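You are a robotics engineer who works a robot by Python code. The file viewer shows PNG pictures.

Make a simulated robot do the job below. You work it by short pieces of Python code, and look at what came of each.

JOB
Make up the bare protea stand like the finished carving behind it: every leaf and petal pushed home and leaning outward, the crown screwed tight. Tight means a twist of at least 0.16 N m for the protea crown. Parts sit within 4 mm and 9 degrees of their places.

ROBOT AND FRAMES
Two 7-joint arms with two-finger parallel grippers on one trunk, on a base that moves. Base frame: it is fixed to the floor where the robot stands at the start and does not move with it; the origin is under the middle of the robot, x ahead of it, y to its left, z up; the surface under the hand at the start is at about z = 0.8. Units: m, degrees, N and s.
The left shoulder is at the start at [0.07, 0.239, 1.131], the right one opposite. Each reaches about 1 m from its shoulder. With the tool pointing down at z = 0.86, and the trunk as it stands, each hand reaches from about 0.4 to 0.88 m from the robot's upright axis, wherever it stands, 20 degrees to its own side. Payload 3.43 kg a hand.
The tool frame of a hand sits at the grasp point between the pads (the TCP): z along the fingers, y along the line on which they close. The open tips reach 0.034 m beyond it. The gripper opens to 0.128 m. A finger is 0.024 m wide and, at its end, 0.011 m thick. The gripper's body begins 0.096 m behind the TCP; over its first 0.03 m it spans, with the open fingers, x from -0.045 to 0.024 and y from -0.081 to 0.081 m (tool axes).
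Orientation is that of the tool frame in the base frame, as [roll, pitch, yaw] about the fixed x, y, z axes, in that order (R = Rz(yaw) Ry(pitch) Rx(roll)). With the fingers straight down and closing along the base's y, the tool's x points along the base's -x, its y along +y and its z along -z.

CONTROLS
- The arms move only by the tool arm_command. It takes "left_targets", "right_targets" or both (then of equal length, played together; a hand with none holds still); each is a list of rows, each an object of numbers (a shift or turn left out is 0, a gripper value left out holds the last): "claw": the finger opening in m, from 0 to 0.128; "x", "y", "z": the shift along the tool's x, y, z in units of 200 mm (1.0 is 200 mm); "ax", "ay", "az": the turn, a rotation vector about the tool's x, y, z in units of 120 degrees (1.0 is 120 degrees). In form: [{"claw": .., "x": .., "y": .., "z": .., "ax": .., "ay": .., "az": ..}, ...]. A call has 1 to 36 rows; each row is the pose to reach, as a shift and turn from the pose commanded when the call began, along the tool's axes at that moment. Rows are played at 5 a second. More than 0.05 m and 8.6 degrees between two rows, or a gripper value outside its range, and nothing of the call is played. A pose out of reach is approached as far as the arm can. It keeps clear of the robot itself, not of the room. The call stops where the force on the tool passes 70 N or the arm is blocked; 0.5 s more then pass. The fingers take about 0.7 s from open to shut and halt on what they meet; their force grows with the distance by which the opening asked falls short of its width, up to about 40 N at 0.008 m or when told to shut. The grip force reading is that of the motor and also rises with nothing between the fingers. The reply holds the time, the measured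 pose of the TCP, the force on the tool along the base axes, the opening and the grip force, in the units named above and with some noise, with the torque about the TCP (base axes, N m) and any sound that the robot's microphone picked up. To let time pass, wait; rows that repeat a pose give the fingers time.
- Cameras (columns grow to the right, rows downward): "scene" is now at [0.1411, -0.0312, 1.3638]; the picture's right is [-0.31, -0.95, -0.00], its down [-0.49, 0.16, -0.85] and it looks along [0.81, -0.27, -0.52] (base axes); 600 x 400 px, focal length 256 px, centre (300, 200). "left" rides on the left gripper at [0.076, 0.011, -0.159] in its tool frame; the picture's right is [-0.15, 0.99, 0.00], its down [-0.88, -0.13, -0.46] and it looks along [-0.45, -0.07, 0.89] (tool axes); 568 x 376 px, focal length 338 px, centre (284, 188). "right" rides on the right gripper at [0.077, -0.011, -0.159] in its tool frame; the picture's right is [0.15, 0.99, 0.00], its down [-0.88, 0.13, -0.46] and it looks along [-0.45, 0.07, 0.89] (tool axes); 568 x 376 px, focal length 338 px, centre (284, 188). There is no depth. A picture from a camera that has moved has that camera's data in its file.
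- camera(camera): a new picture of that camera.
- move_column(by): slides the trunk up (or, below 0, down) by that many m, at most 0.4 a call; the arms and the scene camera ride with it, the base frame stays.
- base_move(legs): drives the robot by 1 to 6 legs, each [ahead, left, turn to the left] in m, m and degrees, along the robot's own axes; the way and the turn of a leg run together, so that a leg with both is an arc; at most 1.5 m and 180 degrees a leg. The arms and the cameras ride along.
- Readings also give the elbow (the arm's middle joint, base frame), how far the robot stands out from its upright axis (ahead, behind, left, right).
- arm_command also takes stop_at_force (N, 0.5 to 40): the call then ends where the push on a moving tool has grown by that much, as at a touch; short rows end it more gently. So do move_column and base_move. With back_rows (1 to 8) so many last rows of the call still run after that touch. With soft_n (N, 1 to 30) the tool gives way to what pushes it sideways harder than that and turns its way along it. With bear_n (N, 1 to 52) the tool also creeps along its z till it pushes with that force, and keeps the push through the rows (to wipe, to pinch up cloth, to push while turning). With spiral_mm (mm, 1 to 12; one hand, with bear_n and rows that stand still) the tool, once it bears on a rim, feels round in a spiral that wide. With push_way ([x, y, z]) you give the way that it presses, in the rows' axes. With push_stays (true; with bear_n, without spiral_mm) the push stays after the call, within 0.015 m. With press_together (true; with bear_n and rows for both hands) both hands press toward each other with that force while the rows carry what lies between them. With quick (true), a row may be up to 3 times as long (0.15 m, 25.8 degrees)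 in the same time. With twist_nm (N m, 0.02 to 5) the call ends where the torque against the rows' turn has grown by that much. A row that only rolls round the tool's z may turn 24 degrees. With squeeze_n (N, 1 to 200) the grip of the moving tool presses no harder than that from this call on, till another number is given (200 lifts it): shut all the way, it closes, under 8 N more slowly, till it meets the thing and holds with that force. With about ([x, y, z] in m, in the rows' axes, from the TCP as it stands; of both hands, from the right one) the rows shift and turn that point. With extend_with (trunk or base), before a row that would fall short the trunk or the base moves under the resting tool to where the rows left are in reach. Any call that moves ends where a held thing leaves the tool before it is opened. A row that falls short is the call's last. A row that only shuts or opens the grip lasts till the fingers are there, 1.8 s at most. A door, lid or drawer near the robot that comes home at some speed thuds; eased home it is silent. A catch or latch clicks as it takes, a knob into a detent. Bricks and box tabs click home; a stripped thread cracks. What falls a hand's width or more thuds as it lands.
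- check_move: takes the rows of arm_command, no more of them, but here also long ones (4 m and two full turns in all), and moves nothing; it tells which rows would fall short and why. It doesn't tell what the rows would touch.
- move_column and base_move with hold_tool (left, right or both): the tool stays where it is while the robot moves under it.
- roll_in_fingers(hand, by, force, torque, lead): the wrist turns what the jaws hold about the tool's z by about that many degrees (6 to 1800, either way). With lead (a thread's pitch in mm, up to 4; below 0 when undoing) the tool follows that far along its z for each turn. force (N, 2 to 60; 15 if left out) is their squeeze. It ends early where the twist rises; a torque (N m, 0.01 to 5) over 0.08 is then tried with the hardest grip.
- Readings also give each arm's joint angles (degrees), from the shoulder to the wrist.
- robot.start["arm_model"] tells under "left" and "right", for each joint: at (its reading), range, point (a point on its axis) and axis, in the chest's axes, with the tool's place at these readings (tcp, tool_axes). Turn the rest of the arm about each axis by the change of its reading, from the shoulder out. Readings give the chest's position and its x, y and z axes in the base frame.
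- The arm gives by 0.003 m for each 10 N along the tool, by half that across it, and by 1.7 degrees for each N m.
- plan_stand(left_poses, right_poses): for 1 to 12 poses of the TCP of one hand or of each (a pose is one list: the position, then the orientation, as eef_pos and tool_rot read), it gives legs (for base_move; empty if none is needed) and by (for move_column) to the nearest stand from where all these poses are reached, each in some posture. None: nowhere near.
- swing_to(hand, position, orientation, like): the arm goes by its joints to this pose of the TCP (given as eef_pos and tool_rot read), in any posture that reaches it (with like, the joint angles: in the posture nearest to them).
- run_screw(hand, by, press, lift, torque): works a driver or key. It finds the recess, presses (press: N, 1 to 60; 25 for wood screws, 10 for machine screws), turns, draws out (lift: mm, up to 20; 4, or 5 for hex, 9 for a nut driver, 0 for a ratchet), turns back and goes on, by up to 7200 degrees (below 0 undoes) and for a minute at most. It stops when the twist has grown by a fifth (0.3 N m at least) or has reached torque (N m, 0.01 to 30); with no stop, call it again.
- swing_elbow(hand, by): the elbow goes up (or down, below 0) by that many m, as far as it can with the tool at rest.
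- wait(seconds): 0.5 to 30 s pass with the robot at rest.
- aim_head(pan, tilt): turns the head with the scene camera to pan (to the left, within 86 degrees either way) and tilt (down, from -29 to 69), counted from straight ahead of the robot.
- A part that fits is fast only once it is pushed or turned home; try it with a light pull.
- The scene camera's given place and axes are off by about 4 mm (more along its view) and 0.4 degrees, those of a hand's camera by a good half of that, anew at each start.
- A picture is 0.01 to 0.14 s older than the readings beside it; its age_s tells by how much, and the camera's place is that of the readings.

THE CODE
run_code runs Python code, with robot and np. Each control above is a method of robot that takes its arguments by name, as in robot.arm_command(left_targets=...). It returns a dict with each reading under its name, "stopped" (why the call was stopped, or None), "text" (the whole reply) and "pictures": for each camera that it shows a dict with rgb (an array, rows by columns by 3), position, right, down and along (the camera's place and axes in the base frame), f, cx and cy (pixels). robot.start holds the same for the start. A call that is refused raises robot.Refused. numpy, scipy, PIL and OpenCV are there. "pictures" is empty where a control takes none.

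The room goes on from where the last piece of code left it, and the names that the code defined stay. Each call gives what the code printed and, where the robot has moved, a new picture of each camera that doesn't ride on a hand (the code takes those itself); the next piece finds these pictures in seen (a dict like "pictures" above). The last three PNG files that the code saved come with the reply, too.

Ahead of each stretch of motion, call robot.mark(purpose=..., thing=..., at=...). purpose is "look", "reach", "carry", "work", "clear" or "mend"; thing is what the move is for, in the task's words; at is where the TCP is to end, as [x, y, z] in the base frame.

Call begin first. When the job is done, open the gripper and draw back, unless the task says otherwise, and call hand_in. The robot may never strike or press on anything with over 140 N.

Request:
begin()

```text
The code runs in /workdir/runs/start0.
time: 0.0
left_eef_pos: [0.603, -0.0103, 1.2464]
left_tool_rot: [180.0, 0.0, -180.0]
left_force: [-0.7, 0.2, -0.1]
left_wrist_torque: [-0.01, -0.01, 0.01]
left_grip_width: 0.1282
left_grasp_force: 0.0
left_joint angles: [116.7, 6.2, -76.0, 65.2, -71.2, 115.2, -113.5]
left_elbow: [0.4511, 0.2567, 1.3318]
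right_eef_pos: [0.3945, -0.4716, 1.2593]
right_tool_rot: [179.9, -0.1, 180.0]
right_force: [0.6, 0.3, -0.4]
right_wrist_torque: [-0.03, -0.02, 0.01]
right_grip_width: 0.128
right_grasp_force: 0.0
right_joint angles: [169.6, 63.7, -132.3, 102.0, -53.7, 115.3, -145.9]
right_elbow: [0.1303, -0.614, 1.334]
trunk travel left (down, up): [-0.611, 0.329]
robot x, y, heading: [-0.0004, -0.0007, -0.2]
stands out: [0.656, 0.299, 0.333, 0.699]
chest position: [0.0042, -0.0016, 1.1299]
chest axes: [[1.0, 0.0, -0.0034], [0.0, 1.0, 0.0019], [0.0034, -0.0019, 1.0]]
head pan, tilt: [-18.4, 31.0]
at 0 s; pictures: scene
```

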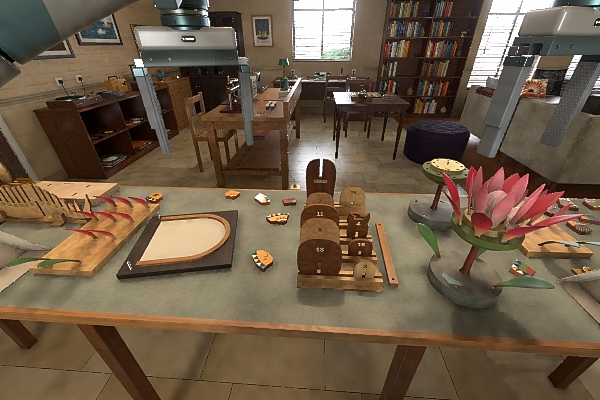

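```python
from PIL import Image
import json
print(robot.start.keys())
for k,v in robot.start.items():
    if k not in('pictures','text'): print(k, v)
def save(p,name,s=1):
    im=Image.fromarray(p['rgb'])
    if s!=1: im=im.resize((int(im.width*s),int(im.height*s)),Image.LANCZOS)
    im.save(name)
P={}
for c in ['scene','left','right']:
    r=robot.camera(camera=c)
    p=r['pictures'][c]
    P[c]=p
    print(c,{k:v for k,v in p.items() if k!='rgb'})
    save(p,c+'.png',2)
```

```text
dict_keys(['stopped', 'text', 'time', 'left_eef_pos', 'left_tool_rot', 'left_force', 'left_wrist_torque', 'left_grip_width', 'left_grasp_force', 'left_joint angles', 'left_elbow', 'right_eef_pos', 'right_tool_rot', 'right_force', 'right_wrist_torque', 'right_grip_width', 'right_grasp_force', 'right_joint angles', 'right_elbow', 'trunk travel left (down, up)', 'robot x, y, heading', 'stands out', 'chest position', 'chest axes', 'head pan, tilt', 'pictures', 'arm_model'])
stopped None
time 0.0
left_eef_pos [0.603, -0.0103, 1.2464]
left_tool_rot [180.0, 0.0, -180.0]
left_force [-0.7, 0.2, -0.1]
left_wrist_torque [-0.01, -0.01, 0.01]
left_grip_width 0.1282
left_grasp_force 0.0
left_joint angles [116.7, 6.2, -76.0, 65.2, -71.2, 115.2, -113.5]
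left_elbow [0.4511, 0.2567, 1.3318]
right_eef_pos [0.3945, -0.4716, 1.2593]
right_tool_rot [179.9, -0.1, 180.0]
right_force [0.6, 0.3, -0.4]
right_wrist_torque [-0.03, -0.02, 0.01]
right_grip_width 0.128
right_grasp_force 0.0
right_joint angles [169.6, 63.7, -132.3, 102.0, -53.7, 115.3, -145.9]
right_elbow [0.1303, -0.614, 1.334]
trunk travel left (down, up) [-0.611, 0.329]
robot x, y, heading [-0.0004, -0.0007, -0.2]
stands out [0.656, 0.299, 0.333, 0.699]
chest position [0.0042, -0.0016, 1.1299]
chest axes [[1.0, 0.0, -0.0034], [0.0, 1.0, 0.0019], [0.0034, -0.0019, 1.0]]
head pan, tilt [-18.4, 31.0]
arm_model {'left': {'at': [116.68, 6.21, -75.95, 65.15, -71.17, 115.16, -113.49], 'range': [[-66.0, 170.0], [-23.0, 147.0], [-147.0, 147.0], [2.0, 144.0], [-164.0, 164.0], [-115.0, 115.0], [-172.0, 172.0]], 'point': [[0.0661, 0.1654, 0.0003], [0.0661, 0.2416, 0.0001], [0.1801, 0.2556, 0.0579], [0.4455, 0.2568, 0.2012], [0.5106, 0.184, 0.2572], [0.5925, -0.0058, 0.3556], [0.5929, -0.0059, 0.3006]], 'axis': [[0.0, -1.0, 0.0019], [-0.452, 0.0017, 0.892], [-0.8868, -0.109, -0.4492], [0.4619, -0.2429, -0.853], [-0.358, 0.8289, -0.4299], [0.9171, 0.3986, 0.0048], [-0.0065, 0.0029, 1.0]], 'slides': [False, False, False, False, False, False, False], 'tcp': [0.594, -0.0065, 0.1196], 'tool_axes': [[-1.0, 0.0, -0.0065], [0.0, 1.0, -0.0029], [0.0065, -0.0029, -1.0]]}, 'right': {'at': [169.6, 63.72, -132.25, 102.0, -53.72, 115.35, -145.92], 'range': [[-66.0, 170.0], [-23.0, 147.0], [-147.0, 147.0], [2.0, 144.0], [-164.0, 164.0], [-115.0, 115.0], [-172.0, 172.0]], 'point': [[0.0661, -0.1612, 0.0009], [0.0661, -0.2373, 0.001], [0.0762, -0.3524, 0.0572], [0.1252, -0.6104, 0.2058], [0.2133, -0.5821, 0.2698], [0.3841, -0.4658, 0.3685], [0.3844, -0.466, 0.3135]], 'axis': [[0.0, -1.0, 0.0019],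 [0.9842, -0.0003, -0.1771], [0.0784, -0.8958, 0.4374], [-0.6217, 0.299, 0.7239], [0.746, 0.5077, 0.4309], [-0.5603, 0.8283, -0.0059], [0.0059, -0.0031, -1.0]], 'slides': [False, False, False, False, False, False, False], 'tcp': [0.3855, -0.4666, 0.1325], 'tool_axes': [[-1.0, 0.0, -0.0059], [0.0, 1.0, -0.0031], [0.0059, -0.0031, -1.0]]}}
scene {'position': array([ 0.1411, -0.0312,  1.3638]), 'right': array([-3.149e-01, -9.491e-01, -7.000e-04]), 'down': array([-0.4923,  0.164 , -0.8548]), 'along': array([ 0.8114, -0.2689, -0.5189]), 'f': 256.5, 'cx': 300.0, 'cy': 200.0, 'age_s': 0.042}
left {'position': array([5.2580e-01, 7.0000e-04, 1.4055e+00]), 'right': array([0.1463, 0.9892, 0.0018]), 'down': array([ 0.8803, -0.131 ,  0.4562]), 'along': array([ 0.4515, -0.0652, -0.8899]), 'f': 337.5, 'cx': 284.0, 'cy': 188.0, 'age_s': 0.028}
right {'position': array([ 0.318 , -0.4841,  1.4182]), 'right': array([-0.1472,  0.9891, -0.    ]), 'down': array([0.881 , 0.131 , 0.4547]), 'along': array([ 0.4498,  0.0669, -0.8906]), 'f': 337.5, 'cx': 284.0, 'cy': 188.0, 'age_s': 0.034}
at 0 s; pictures: scene.png, left.png, right.png
```

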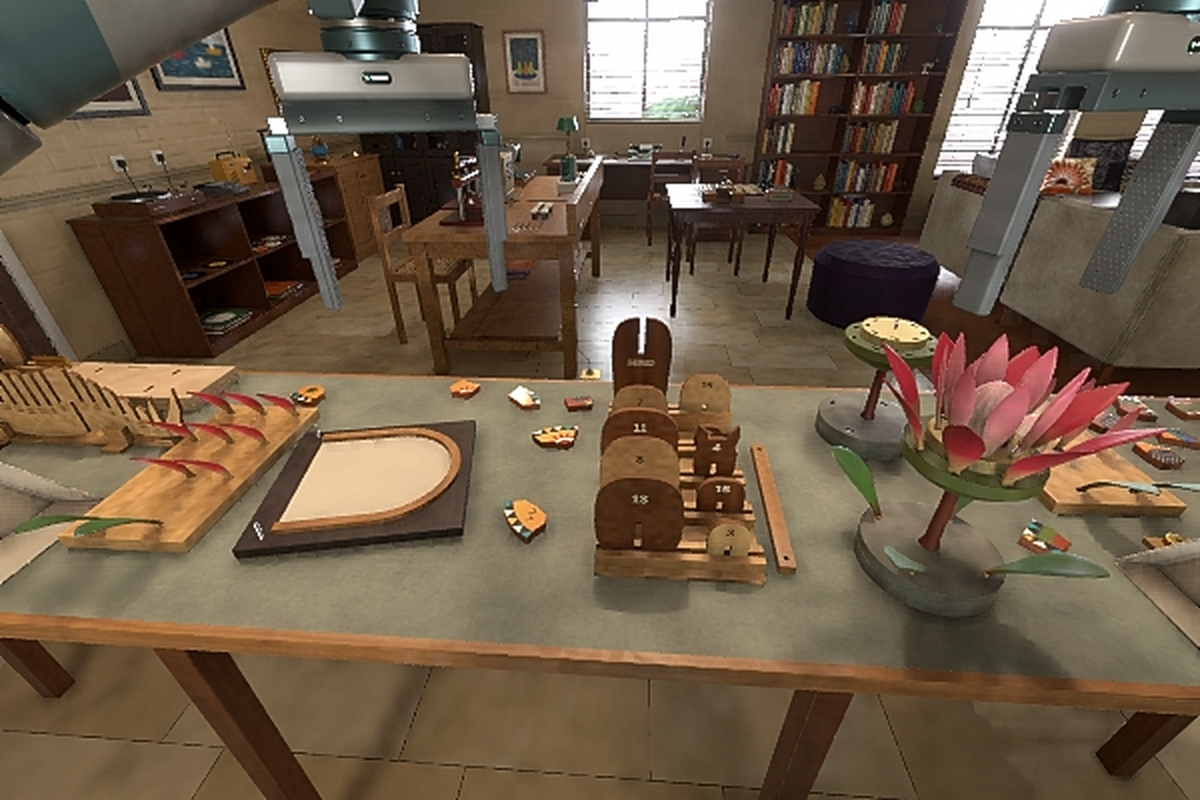

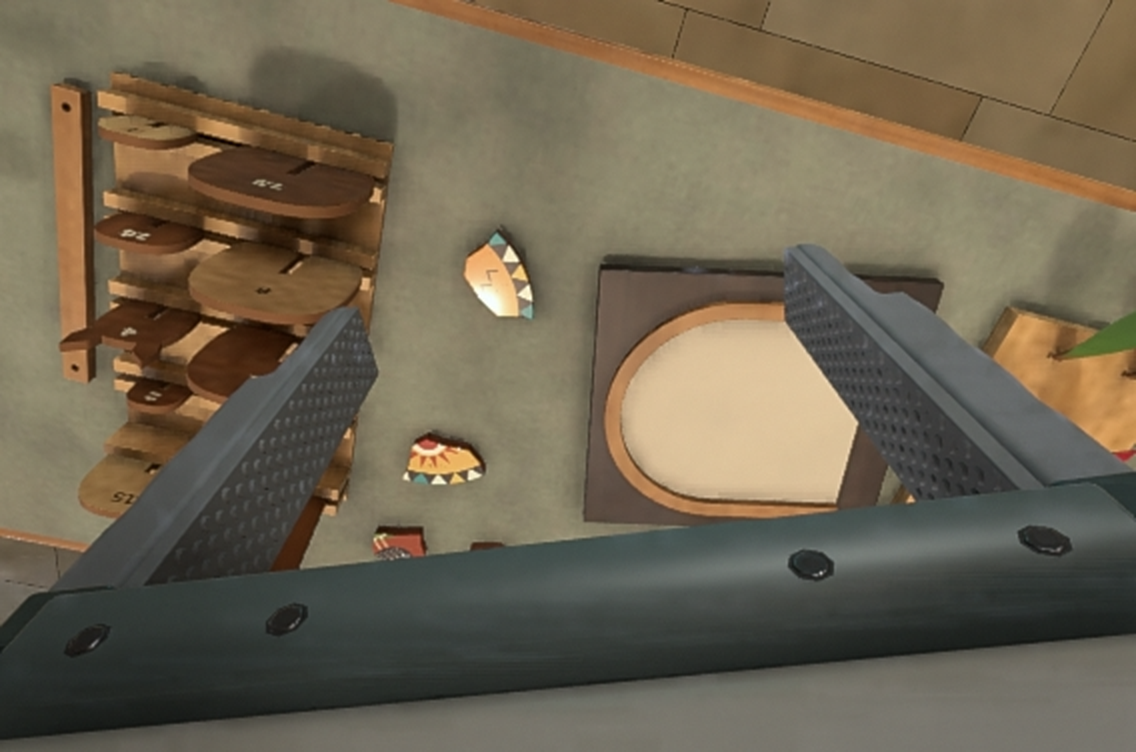

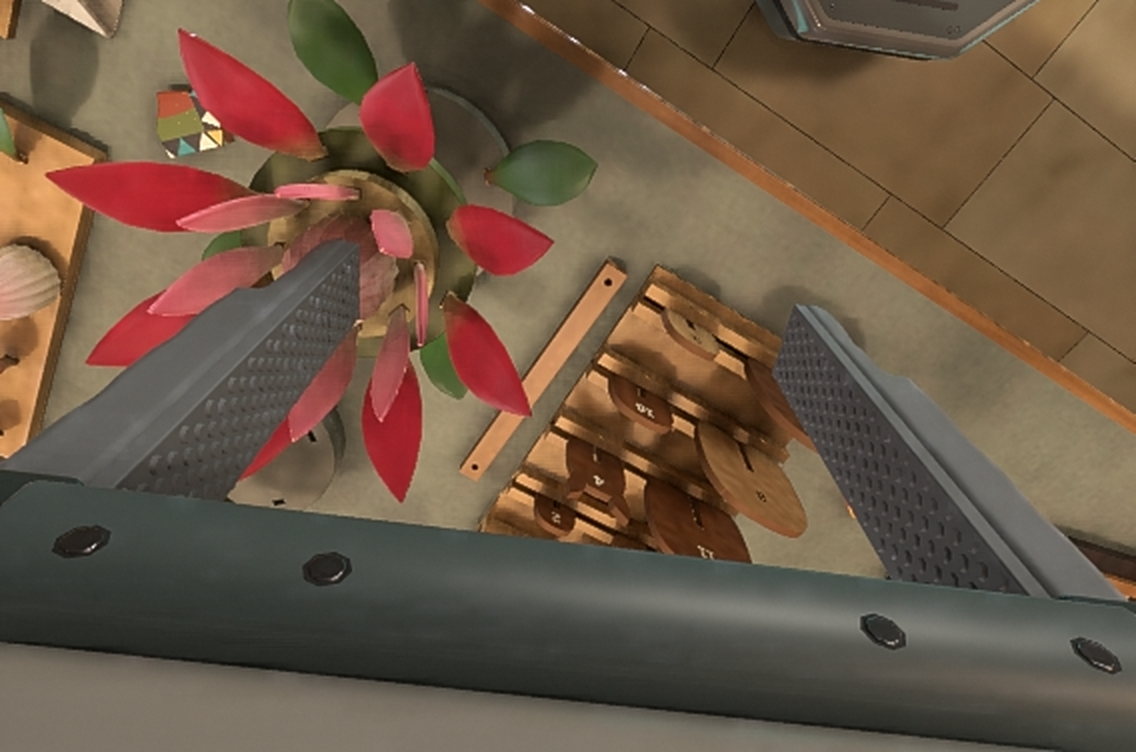

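```python
def ray(p,u,v):
    d=np.array(p['along'])+np.array(p['right'])*(u-p['cx'])/p['f']+np.array(p['down'])*(v-p['cy'])/p['f']
    return np.array(p['position']),d/np.linalg.norm(d)
def hit(p,u,v,z):
    o,d=ray(p,u,v); return o+d*(z-o[2])/d[2]
def proj(p,X):
    X=np.atleast_2d(np.array(X,float))-p['position']
    z=X@p['along']
    return np.squeeze(np.c_[p['cx']+p['f']*(X@p['right'])/z,p['cy']+p['f']*(X@p['down'])/z])
def crop(p,box,name,s=4):
    im=Image.fromarray(p['rgb']).crop(box)
    im=im.resize((int(im.width*s),int(im.height*s)),Image.BICUBIC); im.save(name)
S=P['scene']
for n,(u,v) in dict(e1=(0,307),e2=(300,325),e3=(600,343),f1=(120,185),f2=(380,193),fin=(465,280),bare=(432,212),lb1=(33,268),lb2=(92,272),lb3=(160,205),rb=(527,250)).items():
    print(n,hit(S,u,v,0.8).round(3))
crop(S,(400,140,600,320),'a.png',6)
crop(S,(0,150,200,300),'b.png',6)
```

```text
e1 [0.769 0.555 0.8  ]
e2 [ 0.486 -0.145  0.8  ]
e3 [ 0.237 -0.76   0.8  ]
f1 [1.418 0.435 0.8  ]
f2 [ 0.967 -0.679  0.8  ]
fin [ 0.468 -0.625  0.8  ]
bare [ 0.773 -0.787  0.8  ]
lb1 [0.905 0.546 0.8  ]
lb2 [0.832 0.375 0.8  ]
lb3 [1.167 0.235 0.8  ]
rb [ 0.5   -0.916  0.8  ]
at 0 s; pictures: a.png, b.png
```

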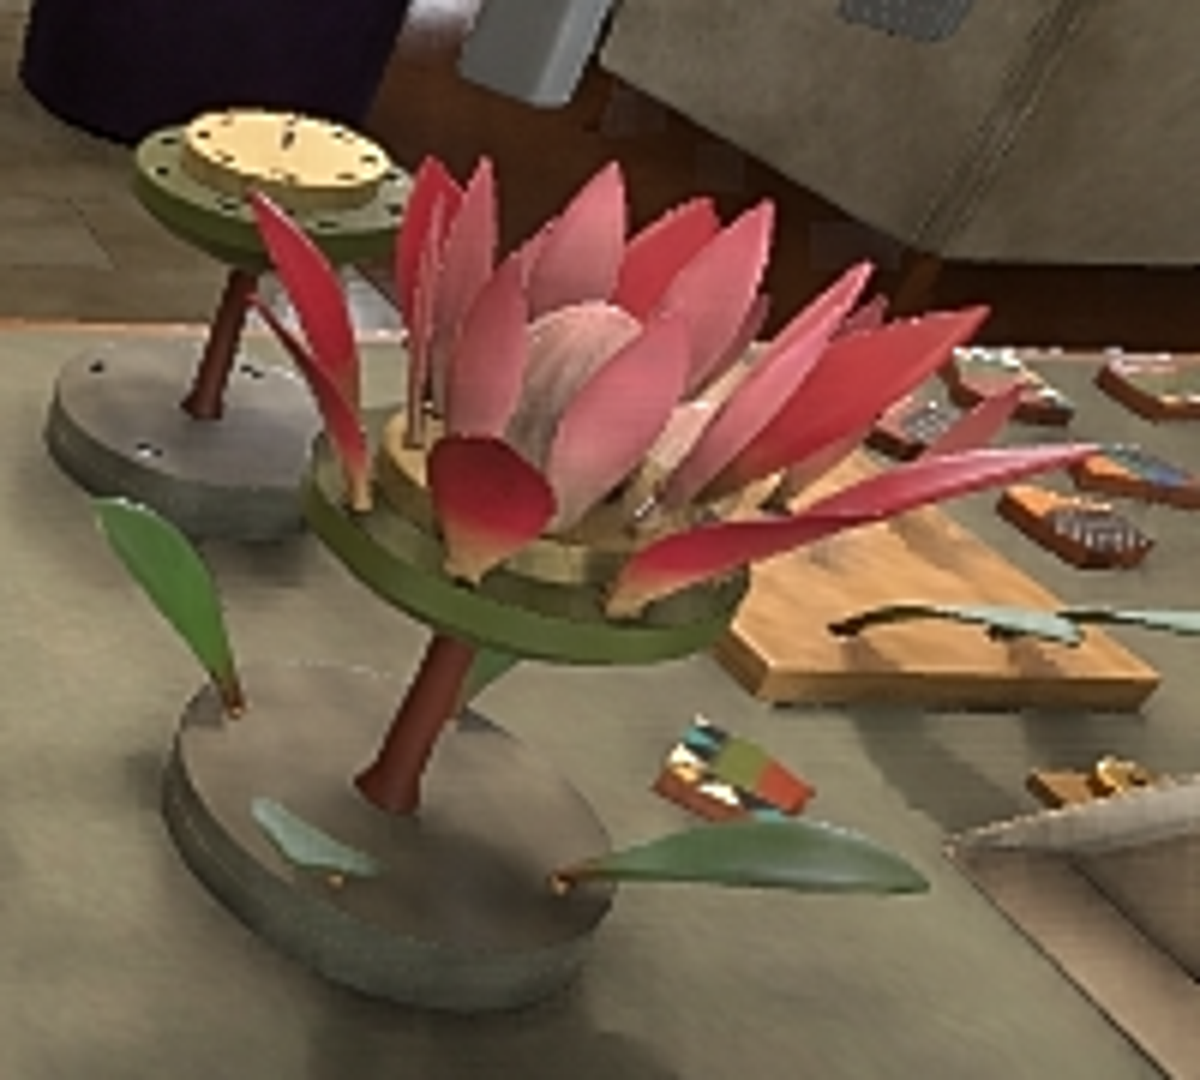

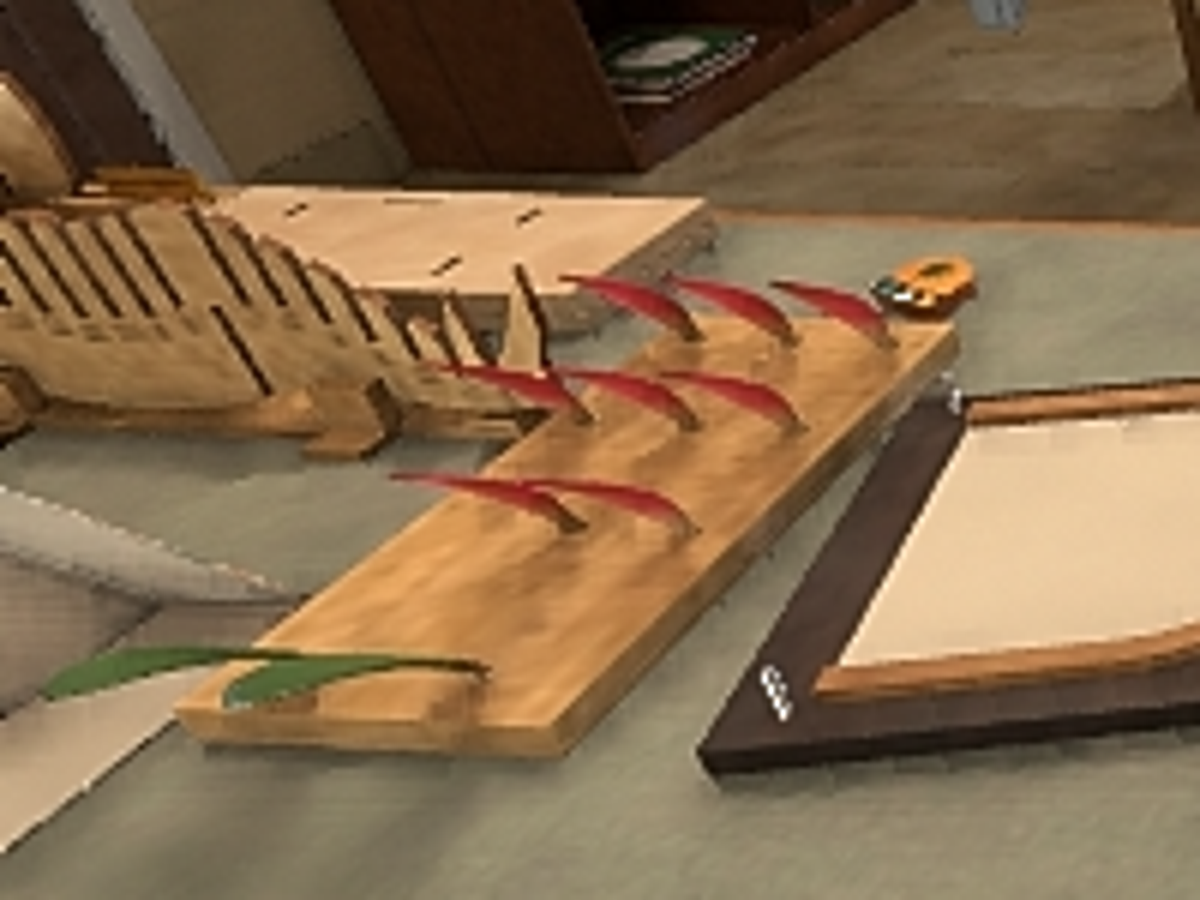

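```python
robot.mark(purpose="look",thing="table and part boards",at=[0.3945,-0.4716,1.2593])
r=robot.aim_head(pan=-65,tilt=28)
print(r['text'])
r=robot.camera(camera='scene'); P['sR']=r['pictures']['scene']; save(P['sR'],'a.png',2)
r=robot.aim_head(pan=40,tilt=28)
r=robot.camera(camera='scene'); P['sL']=r['pictures']['scene']; save(P['sL'],'b.png',2)
```

```text
time: 1.5
left_eef_pos: [0.6029, -0.01, 1.2465]
left_tool_rot: [179.9, -0.1, -180.0]
left_force: [-0.3, 0.2, 0.8]
left_wrist_torque: [-0.01, -0.04, 0.01]
left_grip_width: 0.1282
left_grasp_force: 0.1
left_joint angles: [116.7, 6.2, -76.0, 65.1, -71.1, 115.2, -113.5]
left_elbow: [0.4511, 0.2567, 1.3318]
right_eef_pos: [0.3943, -0.4713, 1.259]
right_tool_rot: [179.8, -0.1, 180.0]
right_force: [0.7, -0.6, -0.1]
right_wrist_torque: [0.02, 0.02, -0.01]
right_grip_width: 0.128
right_grasp_force: 0.1
right_joint angles: [169.6, 63.7, -132.2, 102.0, -53.6, 115.3, -145.9]
right_elbow: [0.1303, -0.614, 1.334]
trunk travel left (down, up): [-0.611, 0.329]
robot x, y, heading: [-0.0004, -0.0007, -0.2]
stands out: [0.656, 0.299, 0.333, 0.699]
chest position: [0.0042, -0.0016, 1.1299]
chest axes: [[1.0, 0.0, -0.0034], [0.0, 1.0, 0.0019], [0.0034, -0.0019, 1.0]]
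head pan, tilt: [-64.9, 28.0]
at 4 s; pictures: scene, a.png, b.png
```

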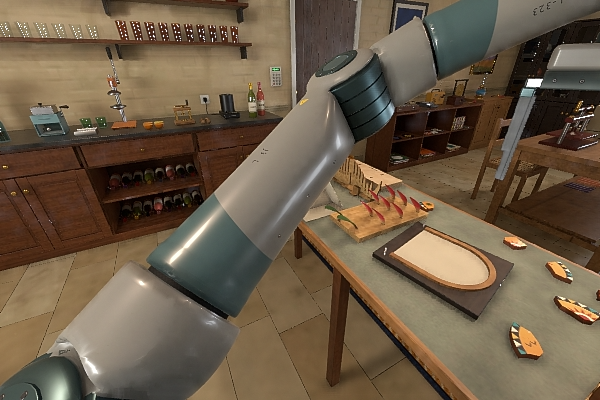

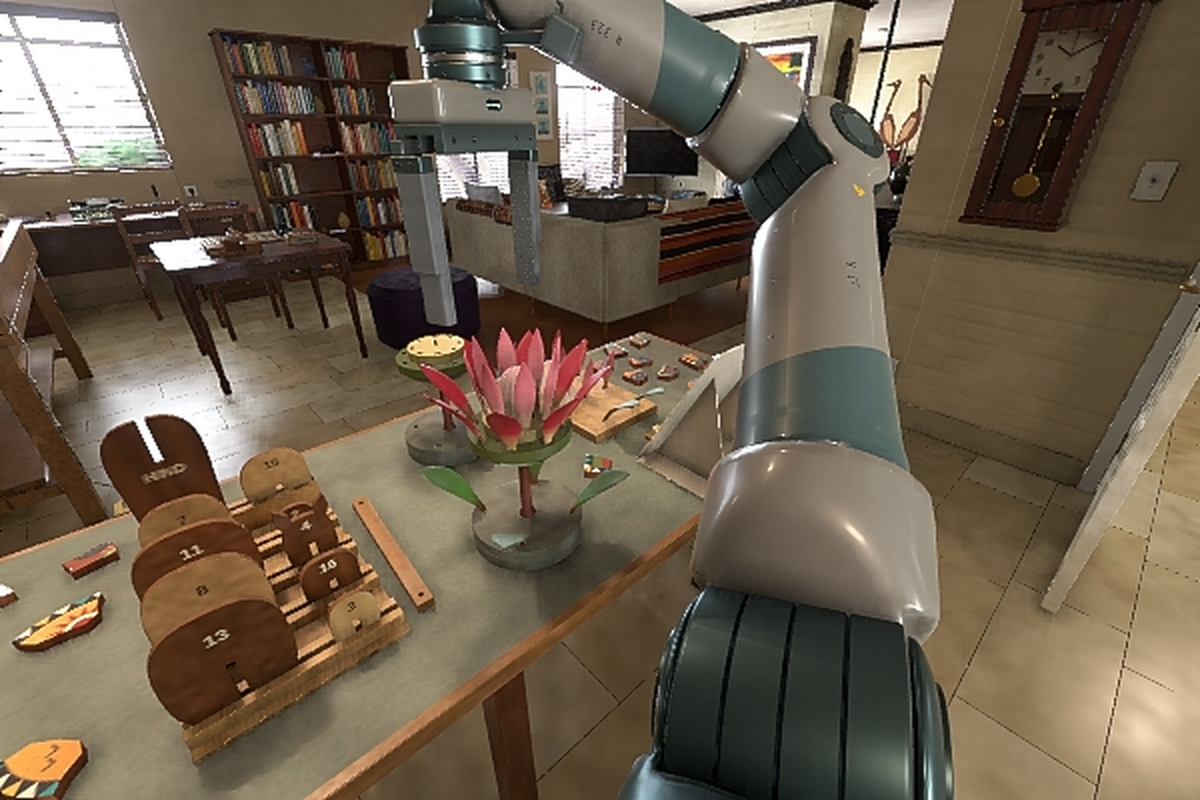

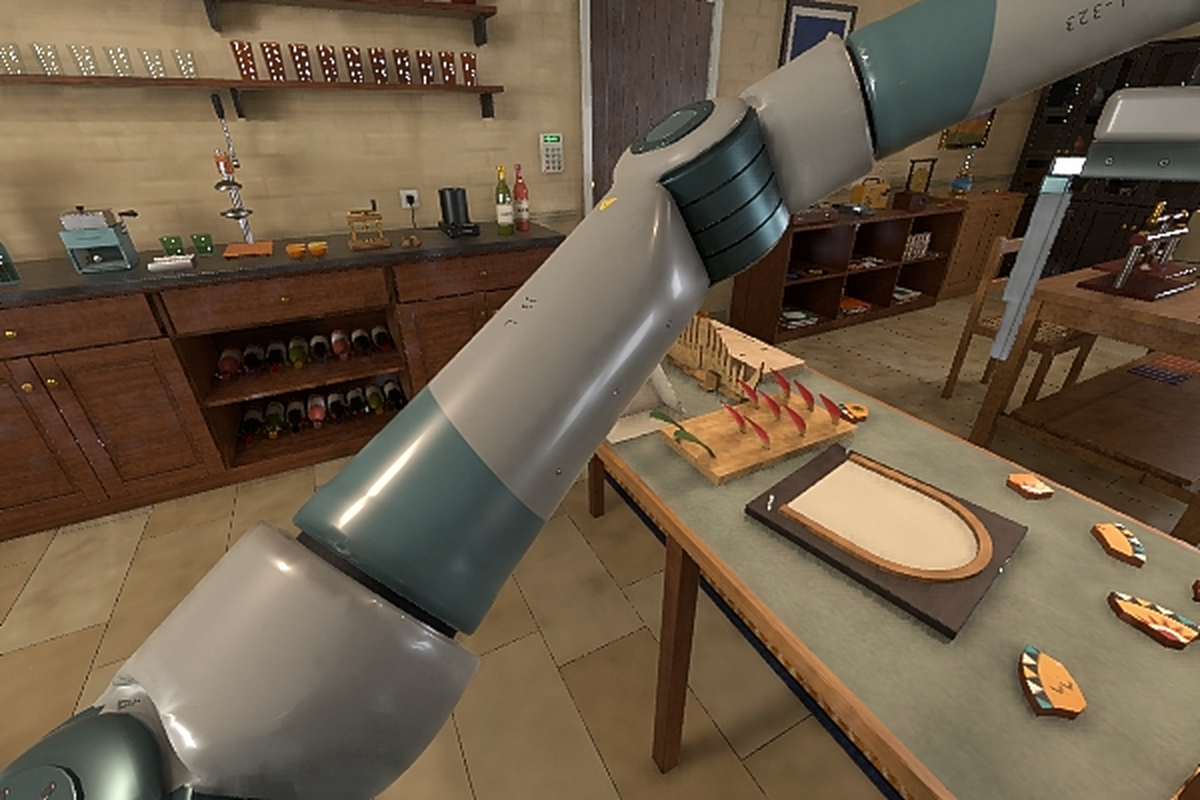

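```python
import cv2
def ortho(p,z,xr,yr,res,th=0.0,org=(0,0),grid=0.5):
    # map: up = +a (heading th), left = +b
    a=np.arange(xr[1],xr[0],-res); b=np.arange(yr[1],yr[0],-res)
    A,B=np.meshgrid(a,b,indexing='ij')
    c,s=np.cos(np.radians(th)),np.sin(np.radians(th))
    X=np.stack([org[0]+A*c-B*s,org[1]+A*s+B*c,np.full_like(A,z)],-1)-p['position']
    zz=X@p['along']
    U=p['cx']+p['f']*(X@p['right'])/zz; V=p['cy']+p['f']*(X@p['down'])/zz
    U[zz<0.01]=-10
    im=cv2.remap(p['rgb'],(U-0.5).astype(np.float32),(V-0.5).astype(np.float32),cv2.INTER_CUBIC)
    if grid:
        for g in np.arange(np.ceil(xr[0]/grid)*grid,xr[1],grid):
            i=int((xr[1]-g)/res); cv2.line(im,(0,i),(im.shape[1],i),(0,255,255),1); cv2.putText(im,'%.2f'%g,(2,i-2),0,0.4,(255,255,0),1)
        for g in np.arange(np.ceil(yr[0]/grid)*grid,yr[1],grid):
            j=int((yr[1]-g)/res); cv2.line(im,(j,0),(j,im.shape[0]),(0,255,255),1); cv2.putText(im,'%.2f'%g,(j+2,12),0,0.4,(255,255,0),1)
    return im
ims=[ortho(P[k],0.8,(0.3,1.4),(-1.7,1.7),0.0025,-22,grid=0.25) for k in ['sL','scene','sR']]
Image.fromarray(np.vstack(ims)).save('a.png')
ims=[ortho(P[k],0.0,(-1,4),(-4,4),0.008,-22,grid=0.5) for k in ['sL','scene','sR']]
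Image.fromarray(np.vstack(ims[::2])).save('b.png')
Image.fromarray(ims[1]).save('c.png')
```

```text
at 4 s; pictures: a.png, b.png, c.png
```

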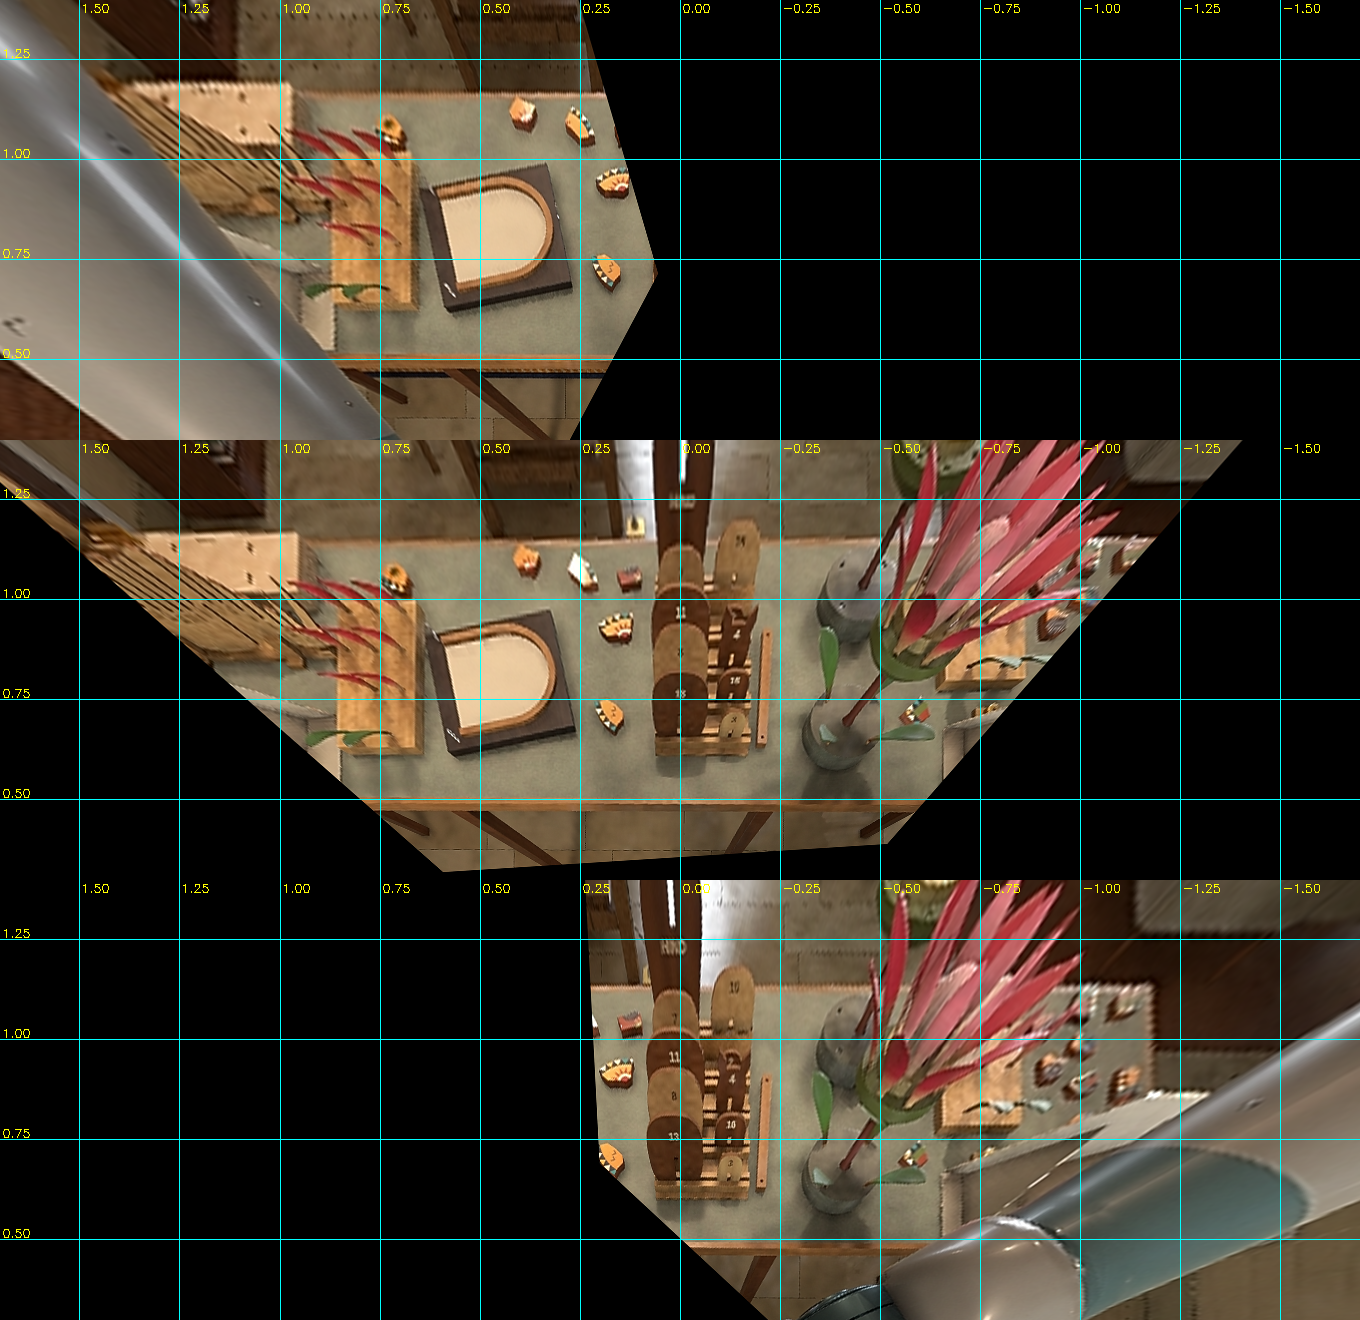

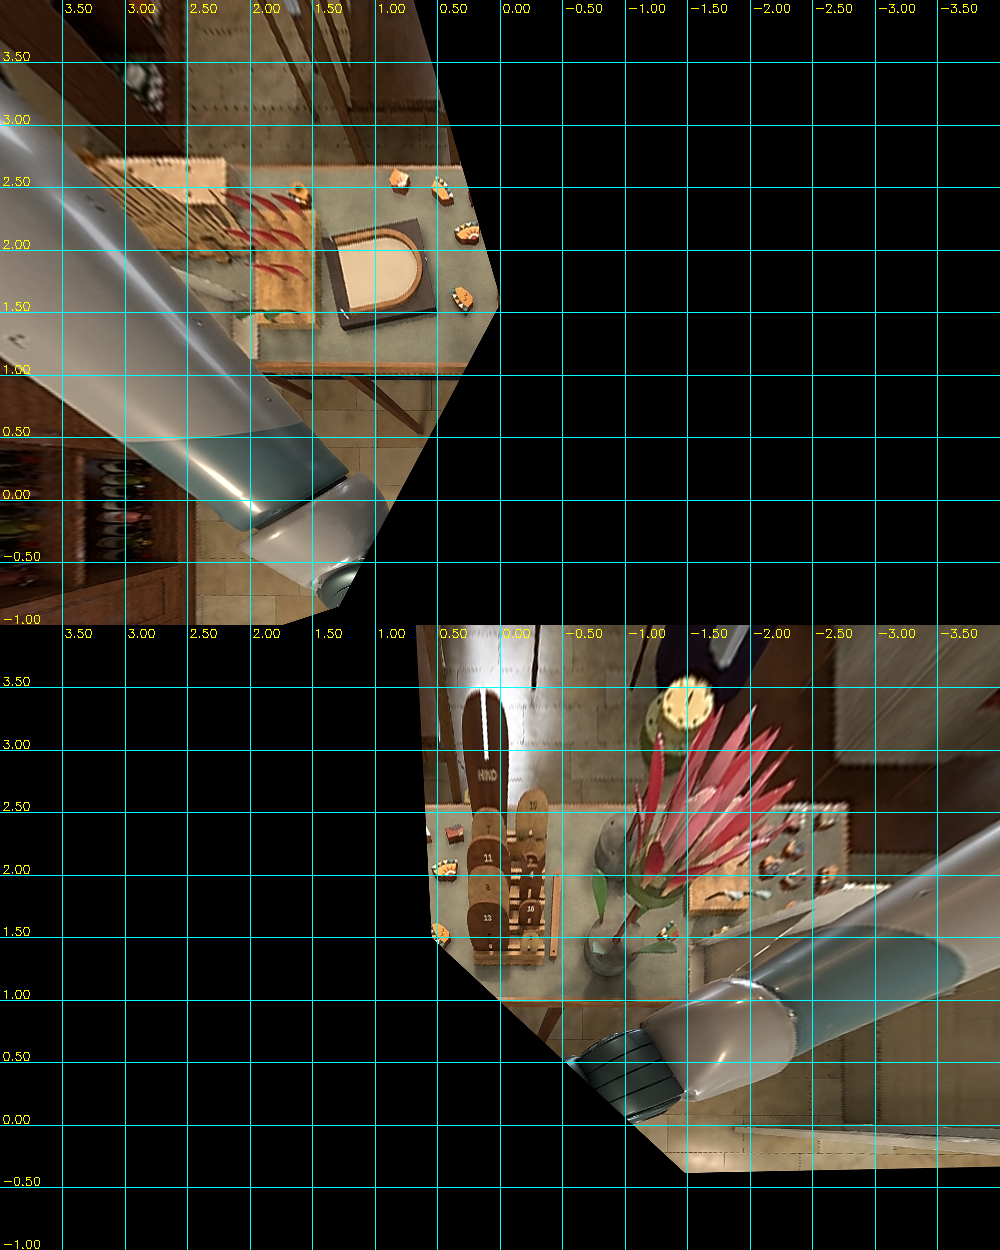

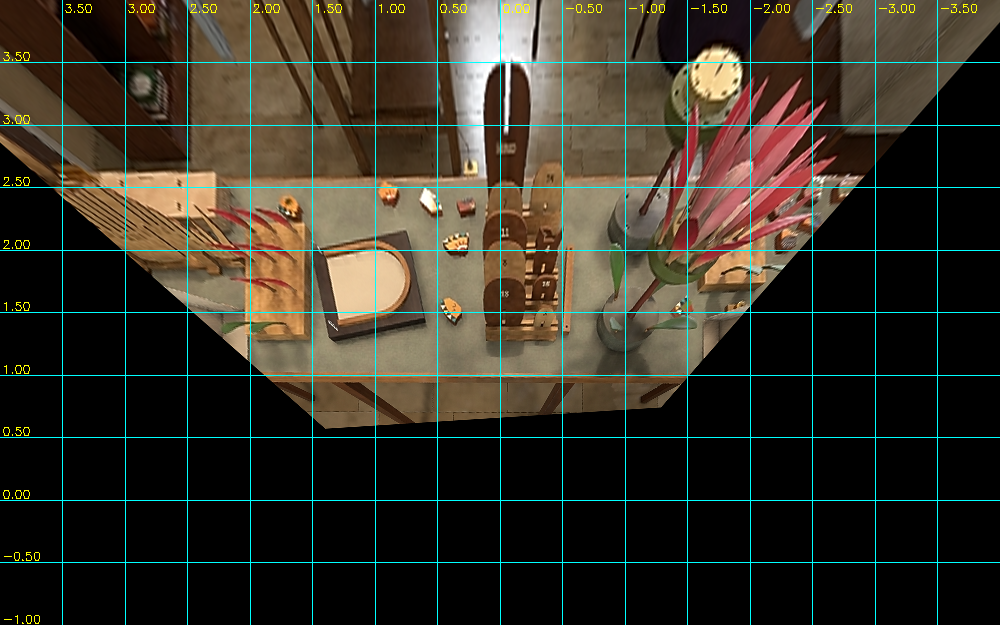

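```python
TH=-22.0
def toT(X):
    c,s=np.cos(np.radians(TH)),np.sin(np.radians(TH)); X=np.array(X,float)
    return np.array([X[0]*c+X[1]*s,-X[0]*s+X[1]*c,*X[2:]])
def frT(X):
    c,s=np.cos(np.radians(TH)),np.sin(np.radians(TH)); X=np.array(X,float)
    return np.array([X[0]*c-X[1]*s,X[0]*s+X[1]*c,*X[2:]])
def tri(obs):
    A=np.zeros((3,3));b=np.zeros(3);L=[]
    for p,u,v in obs:
        o,d=ray(p,u,v);M=np.eye(3)-np.outer(d,d);A+=M;b+=M@o;L.append((o,M))
    X=np.linalg.solve(A,b)
    return X,[float(np.linalg.norm(M@(X-o))) for o,M in L]
for n,k,(u,v),z in [('leg1','sL',(665,770),0),('leg2','sL',(597,516),0),('leg','scene',(55,695),0),('legR','scene',(1122,775),0),('bar','sL',(0,540),0),('bar2','sL',(400,440),0),
   ('shelf','sL',(780,342),0),('shelf2','sL',(935,303),0),('chair','sL',(945,396),0),('benchleg','sL',(980,445),0),('benchtop','sL',(1035,287),0.9),('benchtop','sL',(1035,287),0.8),('benchtop','scene',(403,232),0.8),('benchtopR','scene',(578,236),0.8),('benchtop','scene',(403,232),0.9),
   ('tabfarL','sL',(803,362),0.83),('door','sR',(1047,610),0),('wall','sR',(1085,490),0),('wall2','sR',(900,432),0),('sofa','sR',(605,330),0),('tabcorner','sR',(642,332),0.8),('tab2leg','sR',(228,393),0),('tab2leg','sR',(365,357),0),('pouf','sR',(420,352),0)]:
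    print(n,toT(hit(P[k],u/2,v/2,z)).round(2))
crop(P['sL'],(270,140,450,280),'a.png',6)
crop(P['sR'],(270,130,600,330),'b.png',4)
crop(P['scene'],(150,60,420,200),'c.png',4)
```

```text
leg1 [0.54 0.62 0.  ]
leg2 [0.82 1.51 0.  ]
leg [0.8 1.5 0. ]
legR [ 0.79 -1.15  0.  ]
bar [-1.23  2.45  0.  ]
bar2 [0.22 2.47 0.  ]
shelf [2.85 2.54 0.  ]
shelf2 [4.71 2.58 0.  ]
chair [3.06 1.48 0.  ]
benchleg [ 2.7   1.09 -0.  ]
benchtop [2.13 0.9  0.9 ]
benchtop [2.56 1.07 0.8 ]
benchtop [2.5  1.08 0.8 ]
benchtopR [2.47 0.27 0.8 ]
benchtop [2.08 0.9  0.9 ]
tabfarL [1.13 0.93 0.83]
door [-0.03 -1.87  0.  ]
wall [-0.01 -2.76 -0.  ]
wall2 [ 0.71 -2.68  0.  ]
sofa [ 2.79 -2.58  0.  ]
tabcorner [ 1.14 -1.17  0.8 ]
tab2leg [ 3.51 -0.27  0.  ]
tab2leg [ 3.5  -1.05  0.  ]
pouf [ 3.34 -1.36  0.  ]
at 4 s; pictures: a.png, b.png, c.png
```

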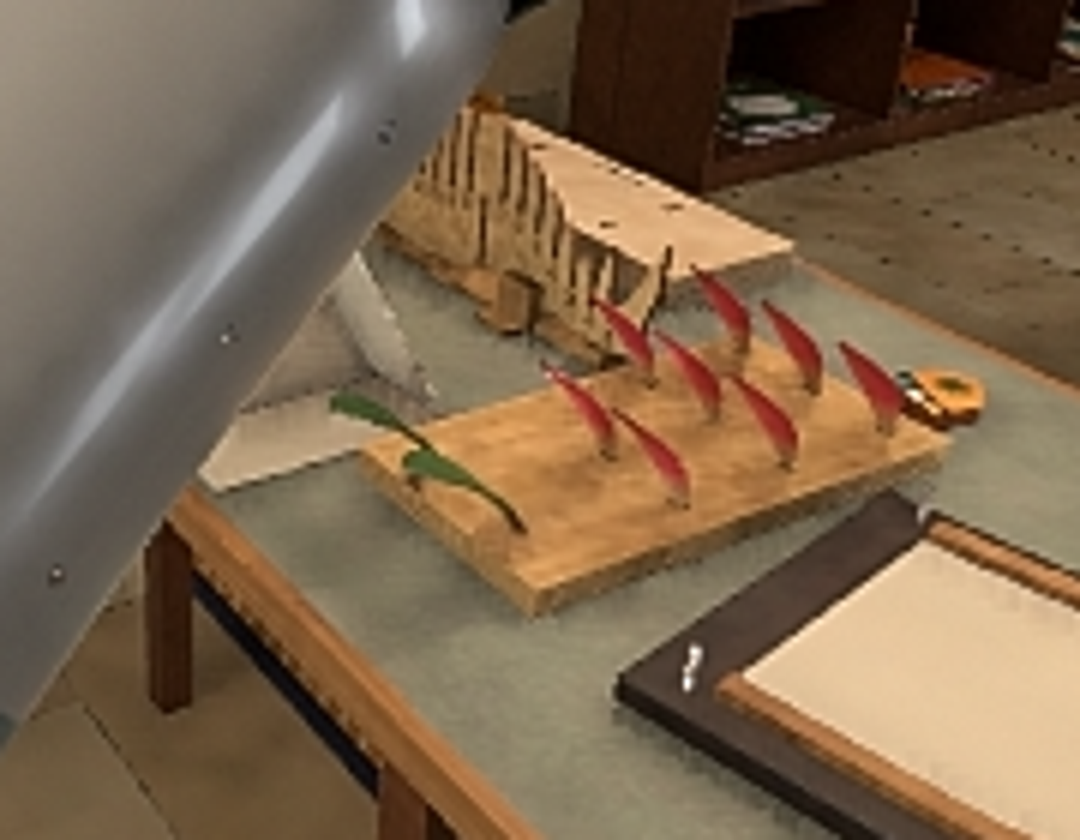

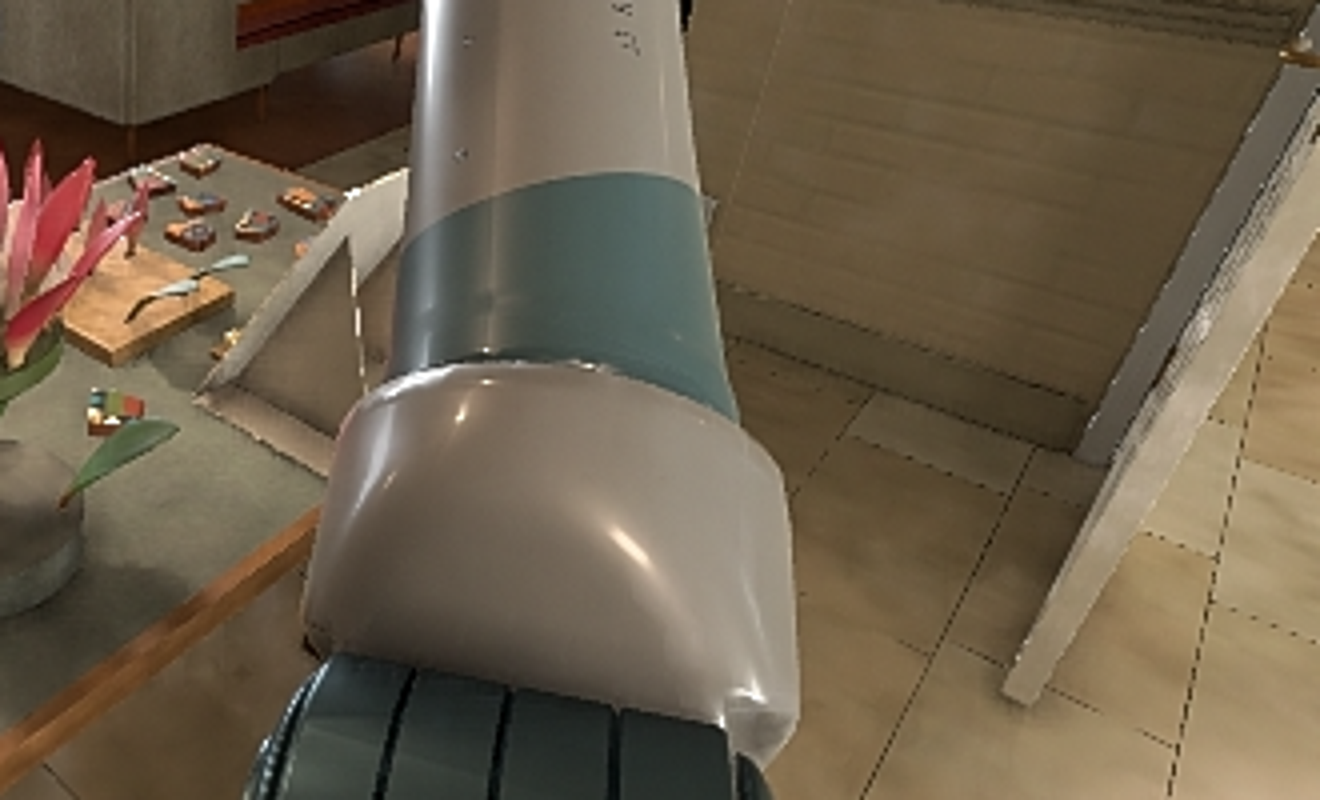

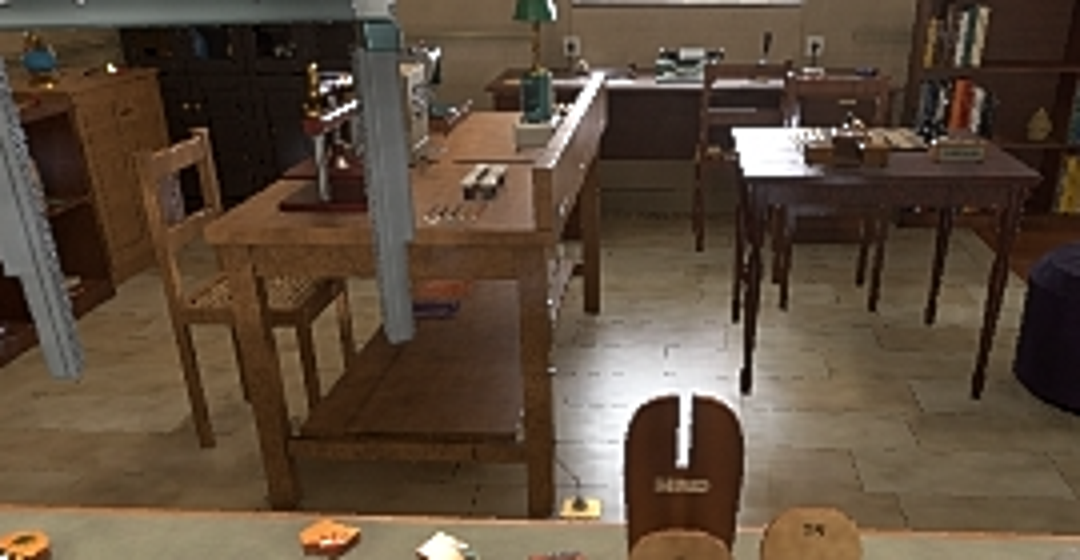

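```python
def avg(c,n=4):
    ps=[robot.camera(camera=c)['pictures'][c] for i in range(n)]
    p=dict(ps[0]); p['rgb']=np.mean([q['rgb'].astype(float) for q in ps],0).round().astype(np.uint8)
    for k in ['position','right','down','along']: p[k]=np.mean([q[k] for q in ps],0)
    return p
P['right']=avg('right',6); P['left']=avg('left',6)
crop(P['right'],(0,0,320,270),'a.png',4)
crop(P['sR'],(190,150,340,295),'b.png',7)
crop(P['left'],(448,130,568,260),'c.png',7)
```

```text
at 4 s; pictures: a.png, b.png, c.png
```

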